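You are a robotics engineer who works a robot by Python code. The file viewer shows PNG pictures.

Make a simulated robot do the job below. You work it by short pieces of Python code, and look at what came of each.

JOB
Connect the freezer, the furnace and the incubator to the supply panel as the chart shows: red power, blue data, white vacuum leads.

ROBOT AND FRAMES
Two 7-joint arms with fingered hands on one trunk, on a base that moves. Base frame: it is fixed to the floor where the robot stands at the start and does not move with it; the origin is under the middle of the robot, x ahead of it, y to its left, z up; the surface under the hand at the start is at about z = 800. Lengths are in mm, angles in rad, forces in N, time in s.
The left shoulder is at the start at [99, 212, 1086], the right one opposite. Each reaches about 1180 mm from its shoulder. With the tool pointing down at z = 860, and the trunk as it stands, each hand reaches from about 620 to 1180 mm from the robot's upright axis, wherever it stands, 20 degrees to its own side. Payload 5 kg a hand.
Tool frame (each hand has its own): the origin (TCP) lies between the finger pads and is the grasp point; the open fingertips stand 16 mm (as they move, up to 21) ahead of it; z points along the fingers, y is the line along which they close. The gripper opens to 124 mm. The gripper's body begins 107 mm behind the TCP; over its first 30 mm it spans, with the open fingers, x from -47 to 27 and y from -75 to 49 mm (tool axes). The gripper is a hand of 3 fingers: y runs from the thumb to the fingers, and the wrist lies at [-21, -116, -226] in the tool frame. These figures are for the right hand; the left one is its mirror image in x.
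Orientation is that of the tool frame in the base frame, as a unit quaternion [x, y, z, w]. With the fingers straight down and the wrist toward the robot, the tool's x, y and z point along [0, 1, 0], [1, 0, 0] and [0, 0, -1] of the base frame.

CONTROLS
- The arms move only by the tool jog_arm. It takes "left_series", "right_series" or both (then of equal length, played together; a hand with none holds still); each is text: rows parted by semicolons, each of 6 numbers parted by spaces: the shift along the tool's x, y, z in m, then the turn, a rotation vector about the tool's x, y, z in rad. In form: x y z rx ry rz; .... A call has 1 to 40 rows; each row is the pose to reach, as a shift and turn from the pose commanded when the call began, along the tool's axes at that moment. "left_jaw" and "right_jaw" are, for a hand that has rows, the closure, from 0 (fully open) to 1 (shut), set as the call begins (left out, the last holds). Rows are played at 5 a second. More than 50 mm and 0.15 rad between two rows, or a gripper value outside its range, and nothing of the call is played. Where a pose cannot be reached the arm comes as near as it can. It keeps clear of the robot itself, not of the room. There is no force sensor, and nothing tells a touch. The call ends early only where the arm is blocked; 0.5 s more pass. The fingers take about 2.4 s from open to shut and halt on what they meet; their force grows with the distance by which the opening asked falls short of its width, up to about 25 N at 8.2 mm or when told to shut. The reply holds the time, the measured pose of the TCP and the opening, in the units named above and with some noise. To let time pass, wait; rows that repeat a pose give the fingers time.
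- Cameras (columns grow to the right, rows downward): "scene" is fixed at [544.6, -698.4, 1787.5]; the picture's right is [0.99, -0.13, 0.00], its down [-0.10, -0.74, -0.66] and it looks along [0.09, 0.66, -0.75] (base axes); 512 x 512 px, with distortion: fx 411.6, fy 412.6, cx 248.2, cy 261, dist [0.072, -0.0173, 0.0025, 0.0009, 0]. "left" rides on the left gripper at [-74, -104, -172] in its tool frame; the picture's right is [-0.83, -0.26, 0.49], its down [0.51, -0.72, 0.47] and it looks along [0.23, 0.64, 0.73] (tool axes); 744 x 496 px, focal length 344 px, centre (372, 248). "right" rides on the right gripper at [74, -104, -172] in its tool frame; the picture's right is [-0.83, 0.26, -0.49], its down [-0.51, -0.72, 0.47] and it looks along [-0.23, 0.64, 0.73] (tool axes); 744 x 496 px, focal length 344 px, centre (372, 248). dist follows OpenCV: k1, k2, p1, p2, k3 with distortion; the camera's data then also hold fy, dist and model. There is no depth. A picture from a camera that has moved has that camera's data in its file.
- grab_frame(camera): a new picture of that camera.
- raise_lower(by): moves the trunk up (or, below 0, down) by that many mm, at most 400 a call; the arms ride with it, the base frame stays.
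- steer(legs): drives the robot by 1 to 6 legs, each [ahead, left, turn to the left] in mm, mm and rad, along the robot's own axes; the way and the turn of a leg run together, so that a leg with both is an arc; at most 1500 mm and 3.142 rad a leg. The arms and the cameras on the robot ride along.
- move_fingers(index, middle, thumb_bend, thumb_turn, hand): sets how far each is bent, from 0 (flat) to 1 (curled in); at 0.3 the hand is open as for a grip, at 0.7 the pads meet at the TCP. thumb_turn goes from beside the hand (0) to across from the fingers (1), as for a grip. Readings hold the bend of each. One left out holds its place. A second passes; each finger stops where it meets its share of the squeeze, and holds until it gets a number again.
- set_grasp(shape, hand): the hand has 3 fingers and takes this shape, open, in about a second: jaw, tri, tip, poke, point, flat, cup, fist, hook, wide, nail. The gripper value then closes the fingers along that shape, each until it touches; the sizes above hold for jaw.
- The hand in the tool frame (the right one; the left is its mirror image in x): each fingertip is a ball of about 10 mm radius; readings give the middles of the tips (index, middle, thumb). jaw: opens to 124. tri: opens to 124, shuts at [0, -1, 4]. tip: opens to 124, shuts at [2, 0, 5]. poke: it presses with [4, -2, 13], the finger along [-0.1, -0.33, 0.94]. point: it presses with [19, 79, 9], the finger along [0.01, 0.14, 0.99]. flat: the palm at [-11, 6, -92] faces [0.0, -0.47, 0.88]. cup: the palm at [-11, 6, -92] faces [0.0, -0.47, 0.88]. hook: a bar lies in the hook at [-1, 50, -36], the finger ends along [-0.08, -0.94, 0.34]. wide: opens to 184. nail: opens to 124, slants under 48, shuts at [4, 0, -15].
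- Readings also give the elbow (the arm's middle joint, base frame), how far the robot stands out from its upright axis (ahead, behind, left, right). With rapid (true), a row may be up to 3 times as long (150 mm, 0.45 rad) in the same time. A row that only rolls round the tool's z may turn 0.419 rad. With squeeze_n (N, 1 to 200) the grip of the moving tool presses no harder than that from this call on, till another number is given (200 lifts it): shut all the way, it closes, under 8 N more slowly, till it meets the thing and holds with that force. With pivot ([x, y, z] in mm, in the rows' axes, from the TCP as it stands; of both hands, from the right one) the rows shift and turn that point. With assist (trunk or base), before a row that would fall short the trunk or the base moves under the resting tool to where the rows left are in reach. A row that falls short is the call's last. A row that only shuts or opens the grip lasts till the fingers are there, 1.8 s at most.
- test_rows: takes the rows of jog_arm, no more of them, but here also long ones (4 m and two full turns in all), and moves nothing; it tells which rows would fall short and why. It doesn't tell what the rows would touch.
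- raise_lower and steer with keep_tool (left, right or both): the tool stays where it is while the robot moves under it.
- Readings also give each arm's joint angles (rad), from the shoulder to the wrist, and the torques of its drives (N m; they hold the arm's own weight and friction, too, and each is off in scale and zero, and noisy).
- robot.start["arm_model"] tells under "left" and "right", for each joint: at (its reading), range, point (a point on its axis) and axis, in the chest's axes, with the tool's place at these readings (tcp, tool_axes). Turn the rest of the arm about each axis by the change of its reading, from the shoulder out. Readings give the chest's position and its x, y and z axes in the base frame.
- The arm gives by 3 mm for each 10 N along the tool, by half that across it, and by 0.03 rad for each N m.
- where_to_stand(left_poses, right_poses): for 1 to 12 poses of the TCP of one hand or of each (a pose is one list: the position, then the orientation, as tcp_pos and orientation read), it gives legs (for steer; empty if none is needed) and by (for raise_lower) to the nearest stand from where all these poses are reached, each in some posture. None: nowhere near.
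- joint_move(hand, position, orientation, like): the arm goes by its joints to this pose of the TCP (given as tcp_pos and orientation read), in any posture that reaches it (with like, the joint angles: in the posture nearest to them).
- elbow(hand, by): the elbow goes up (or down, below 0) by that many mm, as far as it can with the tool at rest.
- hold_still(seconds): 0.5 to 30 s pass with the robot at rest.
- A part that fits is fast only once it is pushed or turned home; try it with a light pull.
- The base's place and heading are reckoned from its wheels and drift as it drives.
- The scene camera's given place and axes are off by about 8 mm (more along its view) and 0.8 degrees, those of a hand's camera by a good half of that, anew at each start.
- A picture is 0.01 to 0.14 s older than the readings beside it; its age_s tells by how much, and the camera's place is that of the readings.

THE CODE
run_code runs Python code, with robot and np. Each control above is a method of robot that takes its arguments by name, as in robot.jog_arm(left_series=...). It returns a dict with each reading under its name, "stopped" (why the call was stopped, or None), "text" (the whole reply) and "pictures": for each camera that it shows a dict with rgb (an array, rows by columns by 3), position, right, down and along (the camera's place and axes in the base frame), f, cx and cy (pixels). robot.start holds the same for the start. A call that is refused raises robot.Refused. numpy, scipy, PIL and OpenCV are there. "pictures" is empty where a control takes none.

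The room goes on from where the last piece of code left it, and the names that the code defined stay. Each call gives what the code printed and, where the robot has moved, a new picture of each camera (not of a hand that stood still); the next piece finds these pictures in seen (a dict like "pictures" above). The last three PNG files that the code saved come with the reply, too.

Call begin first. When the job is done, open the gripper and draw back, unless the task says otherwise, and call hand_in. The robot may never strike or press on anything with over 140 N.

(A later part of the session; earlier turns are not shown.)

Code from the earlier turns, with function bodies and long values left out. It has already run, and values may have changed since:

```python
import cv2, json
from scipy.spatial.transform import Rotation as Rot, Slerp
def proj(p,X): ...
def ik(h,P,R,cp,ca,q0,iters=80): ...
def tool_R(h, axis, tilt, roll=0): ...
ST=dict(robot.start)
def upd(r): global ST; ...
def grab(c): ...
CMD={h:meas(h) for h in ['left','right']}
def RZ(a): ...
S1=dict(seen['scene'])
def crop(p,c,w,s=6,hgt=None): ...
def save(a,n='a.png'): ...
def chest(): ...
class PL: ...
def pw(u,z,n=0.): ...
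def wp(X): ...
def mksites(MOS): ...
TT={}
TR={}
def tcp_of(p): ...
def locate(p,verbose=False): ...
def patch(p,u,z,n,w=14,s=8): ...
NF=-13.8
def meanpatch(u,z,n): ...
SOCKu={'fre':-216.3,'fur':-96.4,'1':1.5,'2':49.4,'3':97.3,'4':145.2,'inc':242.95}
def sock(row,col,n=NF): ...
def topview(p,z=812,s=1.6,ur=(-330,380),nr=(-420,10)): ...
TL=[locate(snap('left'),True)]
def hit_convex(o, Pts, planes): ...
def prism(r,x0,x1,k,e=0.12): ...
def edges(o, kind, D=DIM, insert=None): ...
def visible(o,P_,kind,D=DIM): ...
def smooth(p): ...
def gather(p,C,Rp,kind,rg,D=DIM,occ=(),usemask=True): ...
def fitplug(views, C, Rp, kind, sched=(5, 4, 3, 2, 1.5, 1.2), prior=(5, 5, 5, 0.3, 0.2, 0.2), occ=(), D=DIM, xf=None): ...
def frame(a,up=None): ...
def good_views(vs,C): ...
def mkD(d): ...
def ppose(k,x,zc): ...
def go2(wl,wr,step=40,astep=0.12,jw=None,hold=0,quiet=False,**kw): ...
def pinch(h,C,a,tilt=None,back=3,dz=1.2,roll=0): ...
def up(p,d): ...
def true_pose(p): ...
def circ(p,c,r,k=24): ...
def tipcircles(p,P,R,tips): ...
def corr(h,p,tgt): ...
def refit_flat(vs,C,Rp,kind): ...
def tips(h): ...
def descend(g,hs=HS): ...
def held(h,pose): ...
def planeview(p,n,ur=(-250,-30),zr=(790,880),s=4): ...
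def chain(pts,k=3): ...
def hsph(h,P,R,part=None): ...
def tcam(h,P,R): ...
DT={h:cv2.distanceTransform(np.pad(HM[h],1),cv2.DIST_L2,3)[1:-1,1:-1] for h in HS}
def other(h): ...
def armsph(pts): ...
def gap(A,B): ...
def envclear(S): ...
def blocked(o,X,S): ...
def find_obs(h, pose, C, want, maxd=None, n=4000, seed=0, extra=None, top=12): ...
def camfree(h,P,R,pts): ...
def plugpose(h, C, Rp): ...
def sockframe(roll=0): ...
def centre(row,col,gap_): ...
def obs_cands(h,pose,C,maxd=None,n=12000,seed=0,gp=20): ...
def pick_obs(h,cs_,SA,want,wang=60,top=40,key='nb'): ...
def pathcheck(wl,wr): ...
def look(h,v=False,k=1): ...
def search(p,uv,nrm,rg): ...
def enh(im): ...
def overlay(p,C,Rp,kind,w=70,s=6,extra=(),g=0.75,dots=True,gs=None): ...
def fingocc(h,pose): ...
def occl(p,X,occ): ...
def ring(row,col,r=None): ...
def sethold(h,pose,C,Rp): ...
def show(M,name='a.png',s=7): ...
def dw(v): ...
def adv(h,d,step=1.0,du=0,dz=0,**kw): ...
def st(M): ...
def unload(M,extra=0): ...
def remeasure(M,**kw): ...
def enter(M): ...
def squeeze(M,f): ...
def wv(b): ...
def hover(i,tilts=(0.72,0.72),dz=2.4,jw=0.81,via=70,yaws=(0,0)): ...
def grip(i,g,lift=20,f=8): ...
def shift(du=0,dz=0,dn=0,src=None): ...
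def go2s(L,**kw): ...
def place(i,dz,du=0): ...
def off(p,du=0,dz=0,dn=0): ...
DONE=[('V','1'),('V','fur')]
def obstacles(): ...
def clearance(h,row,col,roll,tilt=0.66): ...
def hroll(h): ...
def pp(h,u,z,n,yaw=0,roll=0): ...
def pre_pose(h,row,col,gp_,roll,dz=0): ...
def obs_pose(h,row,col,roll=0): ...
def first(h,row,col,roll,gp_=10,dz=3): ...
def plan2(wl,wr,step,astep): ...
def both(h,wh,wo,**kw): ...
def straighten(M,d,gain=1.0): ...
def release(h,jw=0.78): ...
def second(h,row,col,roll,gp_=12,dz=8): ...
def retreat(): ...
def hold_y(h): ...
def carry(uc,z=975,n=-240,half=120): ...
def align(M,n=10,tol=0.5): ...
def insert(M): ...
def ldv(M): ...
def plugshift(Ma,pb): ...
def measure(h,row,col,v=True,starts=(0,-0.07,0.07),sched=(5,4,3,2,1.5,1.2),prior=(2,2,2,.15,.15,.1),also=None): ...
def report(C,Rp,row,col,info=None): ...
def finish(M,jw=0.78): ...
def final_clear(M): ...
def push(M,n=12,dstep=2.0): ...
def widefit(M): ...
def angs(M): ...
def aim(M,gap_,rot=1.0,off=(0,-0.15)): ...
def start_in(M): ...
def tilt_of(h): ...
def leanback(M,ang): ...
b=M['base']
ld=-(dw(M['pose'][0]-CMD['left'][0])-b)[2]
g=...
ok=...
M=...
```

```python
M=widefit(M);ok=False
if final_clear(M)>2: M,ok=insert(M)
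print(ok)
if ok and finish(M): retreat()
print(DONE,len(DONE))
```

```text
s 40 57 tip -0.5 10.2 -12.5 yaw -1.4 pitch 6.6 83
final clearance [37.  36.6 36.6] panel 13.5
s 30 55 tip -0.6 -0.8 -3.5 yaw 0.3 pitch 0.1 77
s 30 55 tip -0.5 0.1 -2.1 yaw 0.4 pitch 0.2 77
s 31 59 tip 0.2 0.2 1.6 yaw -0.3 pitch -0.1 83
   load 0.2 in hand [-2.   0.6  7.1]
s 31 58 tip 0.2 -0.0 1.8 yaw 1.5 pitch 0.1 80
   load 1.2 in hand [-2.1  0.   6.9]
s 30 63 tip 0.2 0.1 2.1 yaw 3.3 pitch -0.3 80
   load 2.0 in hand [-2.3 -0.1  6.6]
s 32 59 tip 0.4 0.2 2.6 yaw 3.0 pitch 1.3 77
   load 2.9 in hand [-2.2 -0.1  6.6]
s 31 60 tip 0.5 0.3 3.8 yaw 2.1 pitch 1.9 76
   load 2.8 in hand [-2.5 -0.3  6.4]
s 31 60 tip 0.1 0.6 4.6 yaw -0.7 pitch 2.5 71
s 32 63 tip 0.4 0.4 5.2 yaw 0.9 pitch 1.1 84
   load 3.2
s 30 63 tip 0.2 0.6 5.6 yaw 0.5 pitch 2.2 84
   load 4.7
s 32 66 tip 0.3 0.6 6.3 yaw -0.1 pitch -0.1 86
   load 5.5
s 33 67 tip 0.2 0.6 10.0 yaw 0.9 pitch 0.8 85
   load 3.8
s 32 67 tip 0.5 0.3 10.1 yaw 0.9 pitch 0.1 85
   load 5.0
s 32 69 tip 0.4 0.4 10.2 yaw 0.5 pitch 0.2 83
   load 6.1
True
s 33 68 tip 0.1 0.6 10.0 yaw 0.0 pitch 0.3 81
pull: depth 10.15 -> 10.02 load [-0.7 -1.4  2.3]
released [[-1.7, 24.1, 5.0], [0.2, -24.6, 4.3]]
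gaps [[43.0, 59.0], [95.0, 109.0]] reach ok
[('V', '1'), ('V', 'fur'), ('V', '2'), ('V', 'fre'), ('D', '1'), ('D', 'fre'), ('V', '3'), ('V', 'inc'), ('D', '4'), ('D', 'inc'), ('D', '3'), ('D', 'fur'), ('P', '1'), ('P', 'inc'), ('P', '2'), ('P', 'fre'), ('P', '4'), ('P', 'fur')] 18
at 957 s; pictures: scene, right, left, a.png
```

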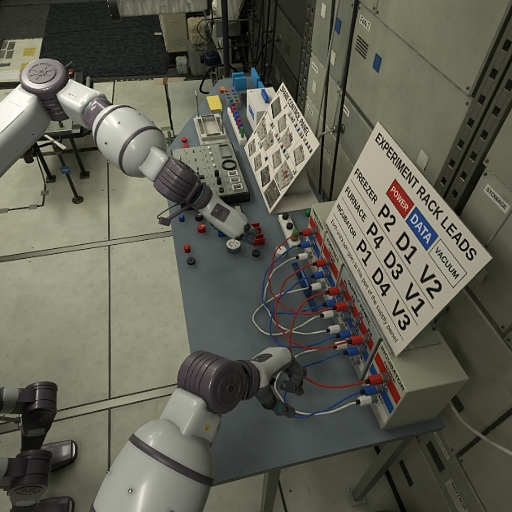

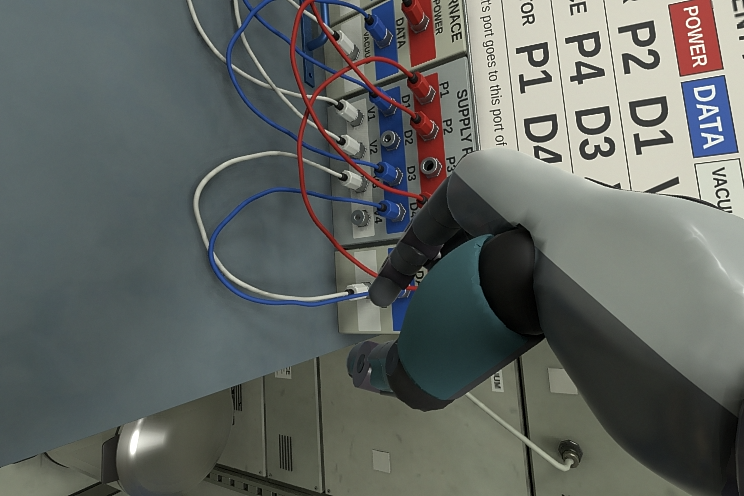

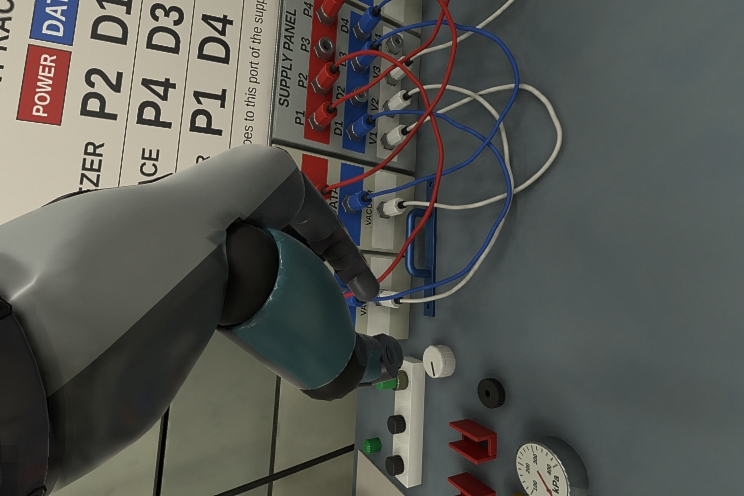

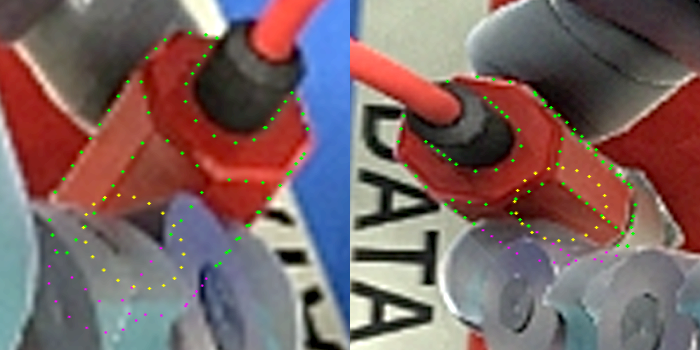

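```python
FV=[]
def vpose(h,u,z,n,yaw,tilt,pitch):
    sg=1 if h=='right' else -1
    return pw(u,z,n),RZ(sg*yaw)@Rot.from_rotvec(-PL.U*pitch*np.cos(yaw)).as_matrix()@tool_R(h,-sg*PL.U,tilt)
for (ul,ur,z,n,yaw,tilt,pitch) in [(-260,330,1020,-90,0.8,0.5,0.1),(-170,230,1030,-80,1.2,0.9,0.3),(-120,150,1030,-80,1.4,0.9,0.0)]:
    if both('left',[vpose('left',ul,z,n,yaw,tilt,pitch)],[vpose('right',ur,z,n,yaw,tilt,pitch)]):
        FV+=[look('left'),look('right')]
print([p['n'] for p in FV])
tiles={}
for r_ in 'PDV':
    for c_ in SOCKu:
        if (r_,c_) not in DONE: continue
        C0=centre(r_,c_,-9.8);vs=[p for p in FV if good_views([p],C0) and p['n']>15];res=[]
        if not vs: print(r_,c_,'no view');continue
        for roll in (-0.26,0,0.26):
            for dn in (0,-2.5):
                C,Rp,info=fitplug(vs,C0+PL.N*dn,sockframe(roll),r_,sched=(4,3,2,1.5,1.2),prior=(3,0.5,0.5,.3,.03,.03));res.append((info['n'],C,Rp,info))
        _,C,Rp,info=max(res,key=lambda r:r[0]);print(r_,c_,len(vs),end=' ');report(C,Rp,r_,c_,info)
        side=lambda p:np.linalg.norm(proj(p,C0+PL.N*5)-proj(p,C0-PL.N*5))
        p=max(vs,key=side);w=int(side(p)*5.5);im=cv2.resize(enh(crop(p,proj(p,C0+PL.N*8),w,240/w)),(240,240));cv2.putText(im,r_+' '+c_,(4,16),0,0.55,(0,255,0),2);tiles[r_,c_]=im
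L=list(tiles.values());L+=[np.zeros((240,240,3),np.uint8)]*(18-len(L))
save(np.vstack([np.hstack(L[i*6:i*6+6]) for i in range(3)]))
```

```text
gaps [[278.0, 54.0]] reach ok
gaps [[219.0, 54.0]] reach ok
gaps [[105.0, 61.0]] reach ok
[92, 90, 160, 145, 130, 126]
P fre 3 tip 0.0 0.3 8.6 yaw 0.0 pitch 1.4 146
P fur 3 tip 0.3 0.4 8.9 yaw -0.1 pitch 1.2 173
P 1 1 tip -0.3 0.4 9.2 yaw -0.4 pitch 1.1 57
P 2 1 tip -1.1 -0.2 9.4 yaw -2.8 pitch -0.3 61
P 4 3 tip -0.2 0.3 9.1 yaw 0.0 pitch 1.2 171
P inc 3 tip -0.0 0.4 8.3 yaw -0.3 pitch 1.0 161
D fre 2 tip -0.3 -0.5 9.6 yaw -0.7 pitch -1.2 89
D fur 2 tip -0.3 0.6 8.7 yaw -1.4 pitch 1.4 102
D 1 no view
D 3 1 tip -0.6 -0.8 9.9 yaw -1.7 pitch -1.7 60
D 4 2 tip -0.5 -0.6 9.9 yaw -1.0 pitch -1.8 118
D inc 2 tip 0.0 -0.8 10.4 yaw -0.1 pitch -1.3 101
V fre 2 tip -0.2 1.3 7.4 yaw 0.5 pitch 3.1 106
V fur 2 tip -0.3 0.3 8.5 yaw -0.5 pitch 0.7 108
V 1 no view
V 2 no view
V 3 1 tip -0.0 0.1 8.5 yaw -0.1 pitch 0.2 56
V inc 2 tip -0.1 0.6 8.5 yaw -1.8 pitch 1.7 98
at 963 s; pictures: scene, right, left, a.png
```

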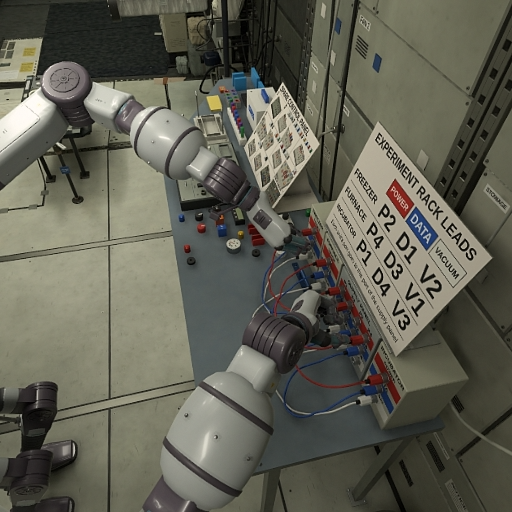

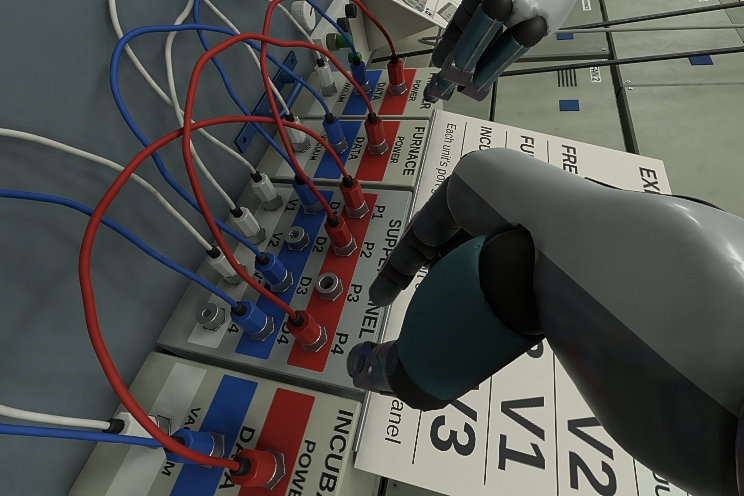

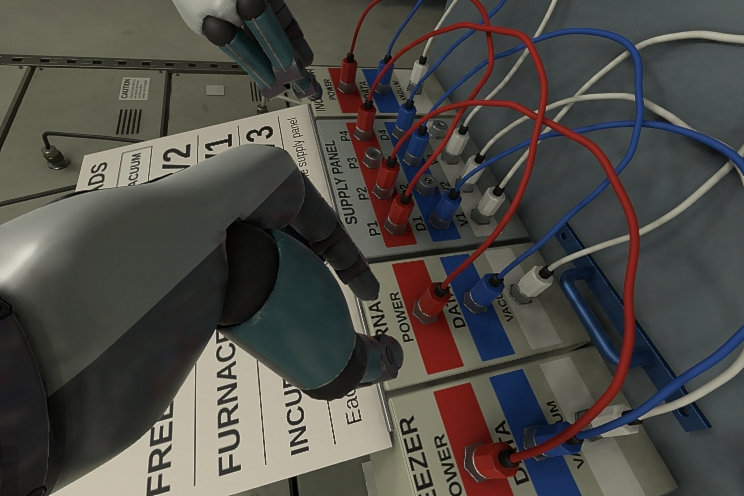

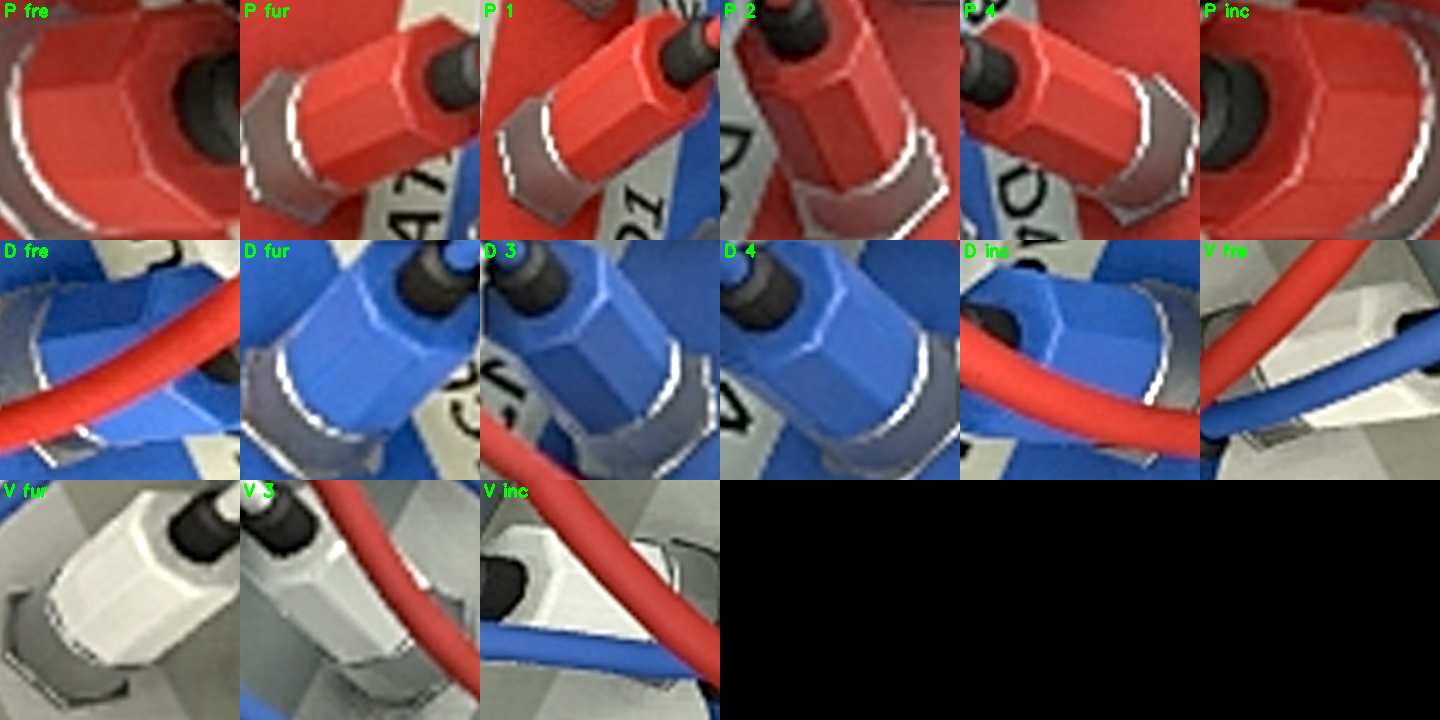

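```python
def side_search(h,tgt,want,n=30000,seed=1):
    sg=1 if h=='right' else -1;rg=np.random.default_rng(seed);want=np.array(want,float);want/=np.linalg.norm(want);ys,xs_=np.where(DT[h]>55);out=[]
    for k in range(n):
        R_=RZ(sg*rg.uniform(0.3,2.6))@Rot.from_rotvec(PL.U*rg.uniform(-0.6,0.6)).as_matrix()@tool_R(h,-sg*PL.U,rg.uniform(0.0,1.3))
        j=rg.integers(len(ys));d=-(R_@TR[h])@np.array([(xs_[j]-372)/344.4,(ys[j]-248)/344.4,1]);d/=np.linalg.norm(d);dd=dw(d)
        if dd[2]<-0.42 or dd@want<0.85: continue
        dist=rg.uniform(170,400);P_=tgt+d*dist-R_@TT[h];S=hsph(h,P_,R_);w=wp(S[0]);r=S[1]
        free_end=(w[:,0]-r>330)&(w[:,1]-r>830)&(w[:,2]+r<10)
        above=(w[:,1]-r>985)&(w[:,2]+r<-20)
        leftend=(w[:,0]+r<-265)&(w[:,1]-r>890)&(w[:,2]+r<-110)
        back=(w[:,2]+r<-245)&(w[:,1]-r>860)
        if not (free_end|above|leftend|back).all(): continue
        out.append((dist+700*max(0,-dd[2]-0.05)+200*(1-dd@want),P_,R_,dist,dd))
    out.sort(key=lambda c:c[0])
    for sc,P_,R_,dist,dd in out[:40]:
        q,e,m,pts=ik(h,P_,R_,*chest(),ST[h+'_joint angles'],60);A=armsph(pts);wa=wp(A[0])
        if e<2 and m>0.15 and camfree(h,P_,R_,pts) and (wa[:,1]-A[1]>850).all():
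            print(h,'tcp',wp(P_),'dist',round(dist),'dir',dd*10,'n',len(out),'elbow',wp(pts[3]),'wrist',wp(pts[5]));return P_,R_
    print('none',len(out))
SV=[side_search('right',sock('D','inc'),(0.9,0.3,-0.1)),side_search('right',sock('D','3'),(0.6,0.8,-0.15)),side_search('left',sock('D','fre'),(-0.6,0.8,-0.15)),side_search('left',sock('D','1'),(-0.6,0.8,-0.15))]
```

```text
right tcp [ 195.6 1028.9  -55.3] dist 214 dir [ 7.8  5.3 -3.4] n 138 elbow [ 360.9 1021.6 -515.3] wrist [ 428.1 1126.1  -90.1]
right tcp [  35.5 1095.   -50.7] dist 292 dir [ 5.   8.4 -2.2] n 156 elbow [ 346.4 1048.1 -504.3] wrist [ 225.9 1245.6 -126.5]
left tcp [-140.5 1024.7  -52.9] dist 224 dir [-6.1  7.4 -2.7] n 181 elbow [-388.7 1021.4 -516.3] wrist [-342.1 1171.8 -102.1]
left tcp [  77.3 1024.7  -52.9] dist 224 dir [-6.1  7.4 -2.7] n 181 elbow [-280.4 1024.2 -489.6] wrist [-124.2 1171.7 -102.1]
at 963 s; pictures: none, as the robot has not moved
```

```python
FS=[]
parkL=vpose('left',-330,1050,-200,0.8,0.5,0.1);parkR=vpose('right',370,1050,-200,0.8,0.5,0.1)
for w in (SV[0],SV[1],off(SV[1],-110,0,0),off(SV[1],60,0,0)):
    if both('right',[w],[parkL]): FS.append(look('right'))
both('right',[off(CMD['right'],60,0,-40),parkR],[parkL,parkL])
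for w in (SV[2],off(SV[2],110,0,0),SV[3]):
    if both('left',[w],[parkR]): FS.append(look('left'))
print([p['n'] for p in FS])
def profile(p,r_,c_,W=240):
    # picture resampled on the plane through the plug's axis that faces the camera: columns are n, 5 px a mm
    c=sock(r_,c_,0);v=p['position']-c;v-=PL.N*(v@PL.N);v/=np.linalg.norm(v);s=np.cross(PL.N,v)
    nn,ss=np.meshgrid(np.arange(-46,2,0.2),np.arange(-14,14,0.2));X=c+nn[...,None]*PL.N+ss[...,None]*s+v*np.sqrt(np.maximum(0,10.2**2-ss**2))[...,None]
    uv=proj(p,X.reshape(-1,3)).reshape(*nn.shape,2).astype(np.float32);im=enh(cv2.remap(p['rgb'],uv[...,0],uv[...,1],cv2.INTER_CUBIC)).copy()
    for n in (NF,NF-26): x=int((n+46)*5);cv2.line(im,(x,0),(x,14),(255,255,0),1);cv2.line(im,(x,126),(x,140),(255,255,0),1)
    cv2.putText(im,r_+c_,(34,14),0,0.5,(0,255,0),1);return im
def vis_views(r_,c_):
    out=[];X=sock(r_,c_,-25)
    for p in FS:
        uv=proj(p,X);v=p['position']-X;d=np.linalg.norm(v)
        if (X-p['position'])@p['along']<60 or not(15<uv[0]<729 and 15<uv[1]<481) or DT[p['h']][int(uv[1]),int(uv[0])]<18: continue
        oth=np.array([sock(a,b,n) for a,b in DONE if (a,b)!=(r_,c_) for n in (-8,-20,-32)])
        if blocked(p['position'],sock(r_,c_,-15),(oth,np.full(len(oth),14.))): continue
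        out.append((np.linalg.norm(proj(p,X+PL.N*5)-proj(p,X-PL.N*5)),p))
    return [p for _,p in sorted(out,key=lambda a:-a[0])]
L=[]
for r_ in 'PDV':
    for c_ in SOCKu:
        if (r_,c_) in DONE:
            vs=vis_views(r_,c_);ims=[profile(p,r_,c_) for p in vs[:2]];ims+=[np.zeros((140,240,3),np.uint8)]*(2-len(ims));L.append(np.vstack(ims))
save(np.vstack([np.hstack(L[i*6:i*6+6]) for i in range(3)]))
```

```text
gaps [[105.0, 23.0]] reach ok
gaps [[280.0, 23.0]] reach ok
gaps [[180.0, 24.0]] reach ok
gaps [[180.0, 24.0]] reach ok
gaps [[336.0, 24.0], [386.0, 64.0]] reach ok
gaps [[426.0, 22.0]] reach ok
gaps [[324.0, 22.0]] reach ok
gaps [[227.0, 22.0]] reach ok
[58, 39, 37, 37, 63, 57, 49]
at 990 s; pictures: scene, right, left, a.png
```

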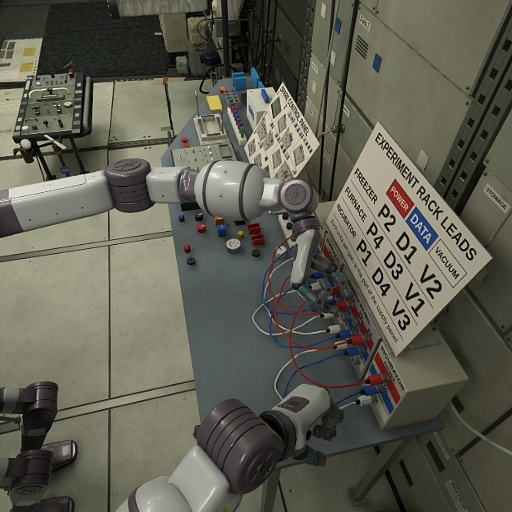

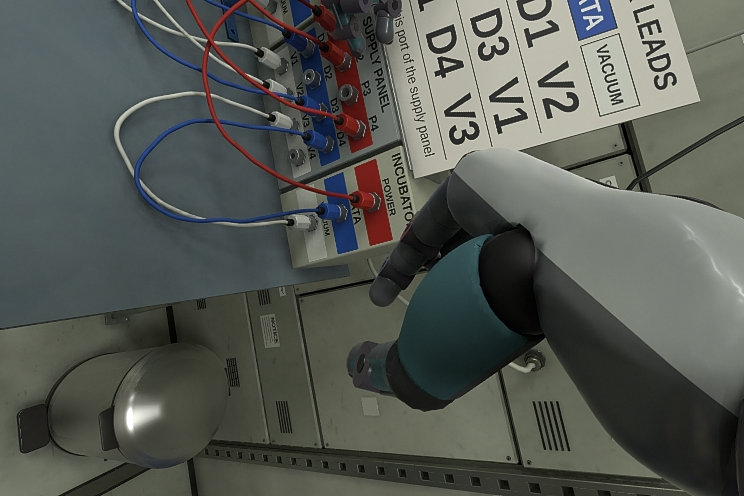

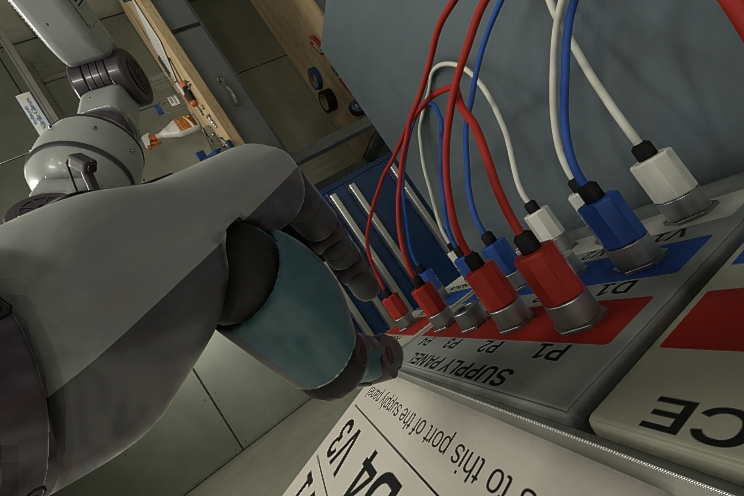

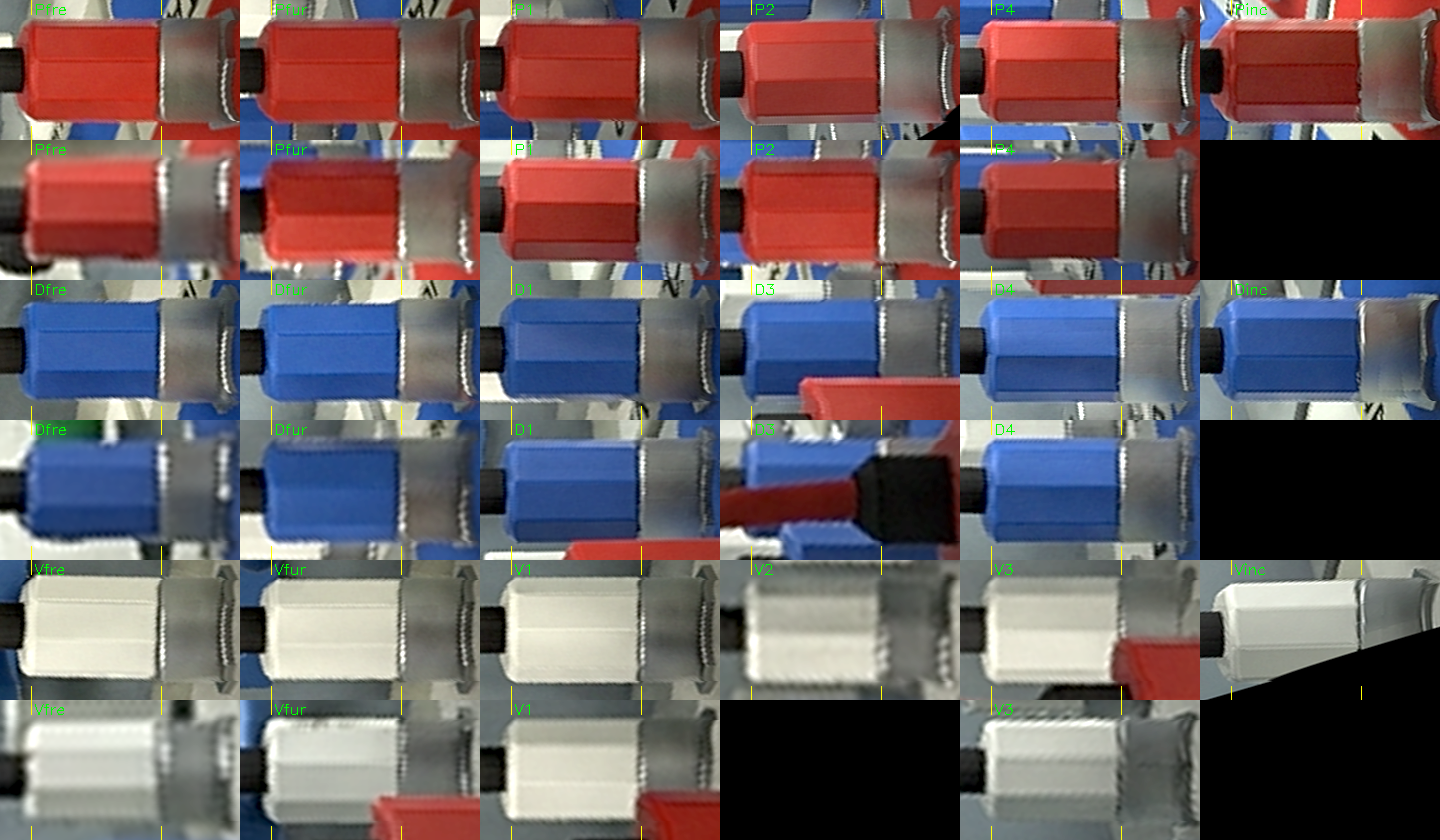

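```python
endL=vpose('left',-280,1080,-330,0.8,0.5,0.1);endR=vpose('right',400,1080,-330,0.8,0.5,0.1)
both('left',[off(CMD['left'],-40,25,-60),parkL,endL],[parkR,parkR,endR])
go2([CMD['left']],[CMD['right']],jw=0.0,hold=14)
upd(robot.hold_still(seconds=5))
p=grab('scene')
a=S1['rgb'][150:470,150:470];b=p['rgb'][150:470,150:470]
save(cv2.resize(np.hstack([a,b]),None,fx=2.3,fy=2.3,interpolation=cv2.INTER_CUBIC))
pl=look('left');save(np.hstack([topview(TL[0],805,1.6,(-380,20),(-260,10)),topview(pl,805,1.6,(-380,20),(-260,10))]),'b.png')
```

```text
gaps [[227.0, 22.0], [239.0, 82.0], [501.0, 164.0]] reach ok
left at [-282.  1080.5 -330.1] err [-0.3  1.9  0.5] [ 0.1 -0.1 -0. ] open 123.7 t 1005.9
right at [ 399.2 1077.8 -329.3] err [ 0.6  0.8 -2.2] [ 0.  -0.   0.1] open 110.3 t 1005.9
at 1013 s; pictures: scene, right, left, a.png, b.png
```

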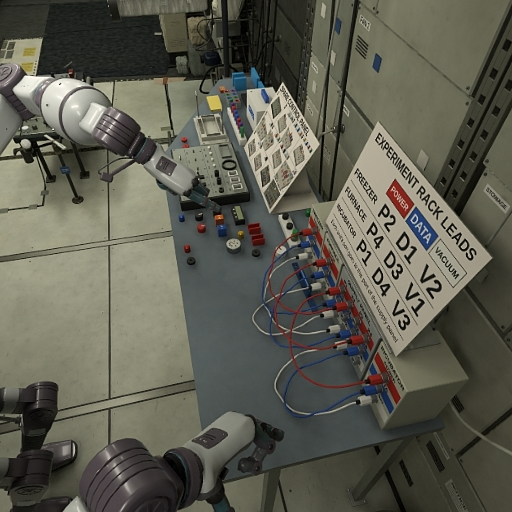

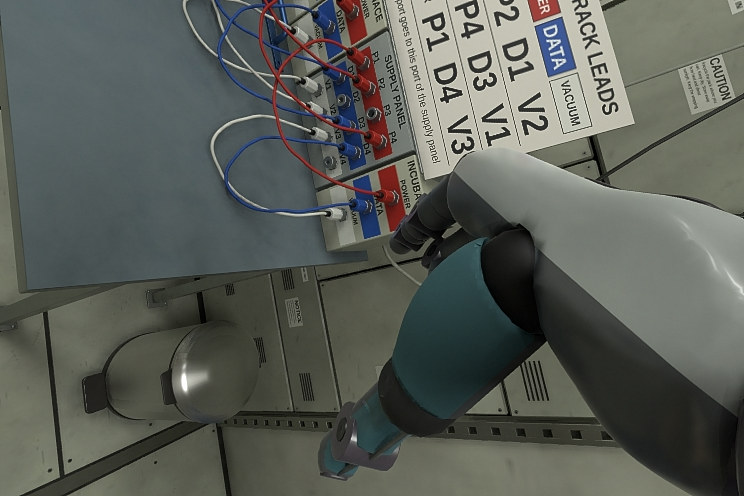

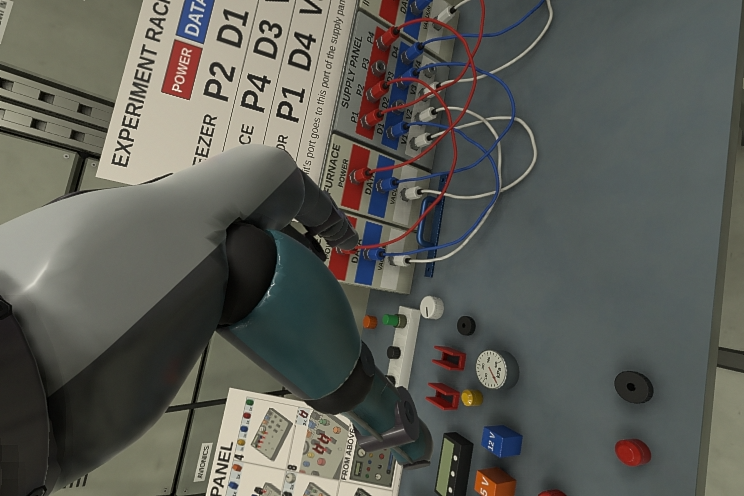

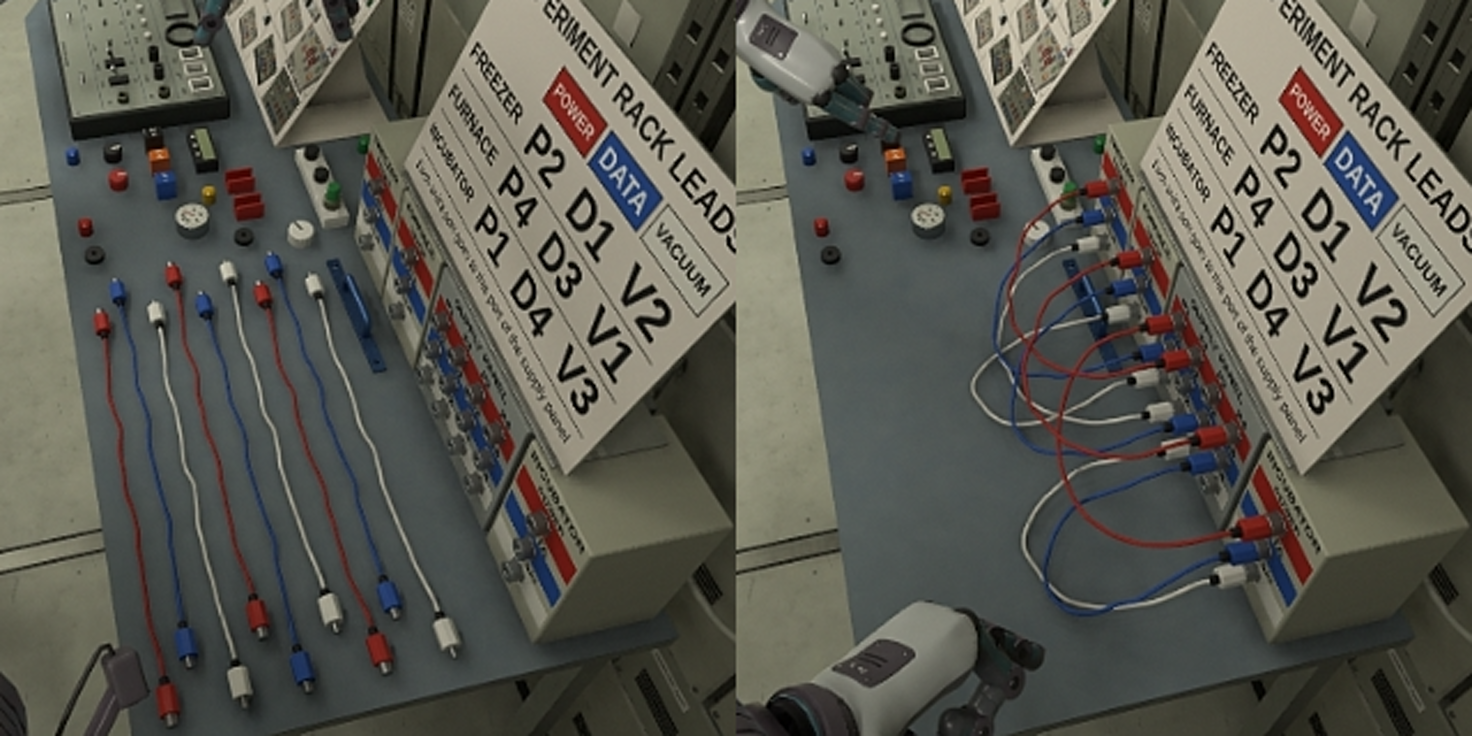

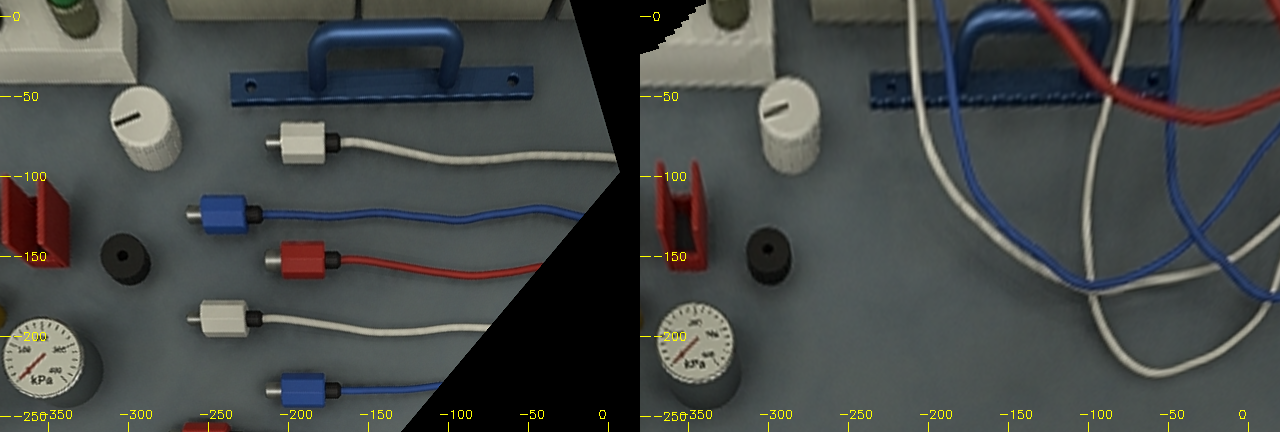

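Request:
hand_in()

```text
Handed in.
```

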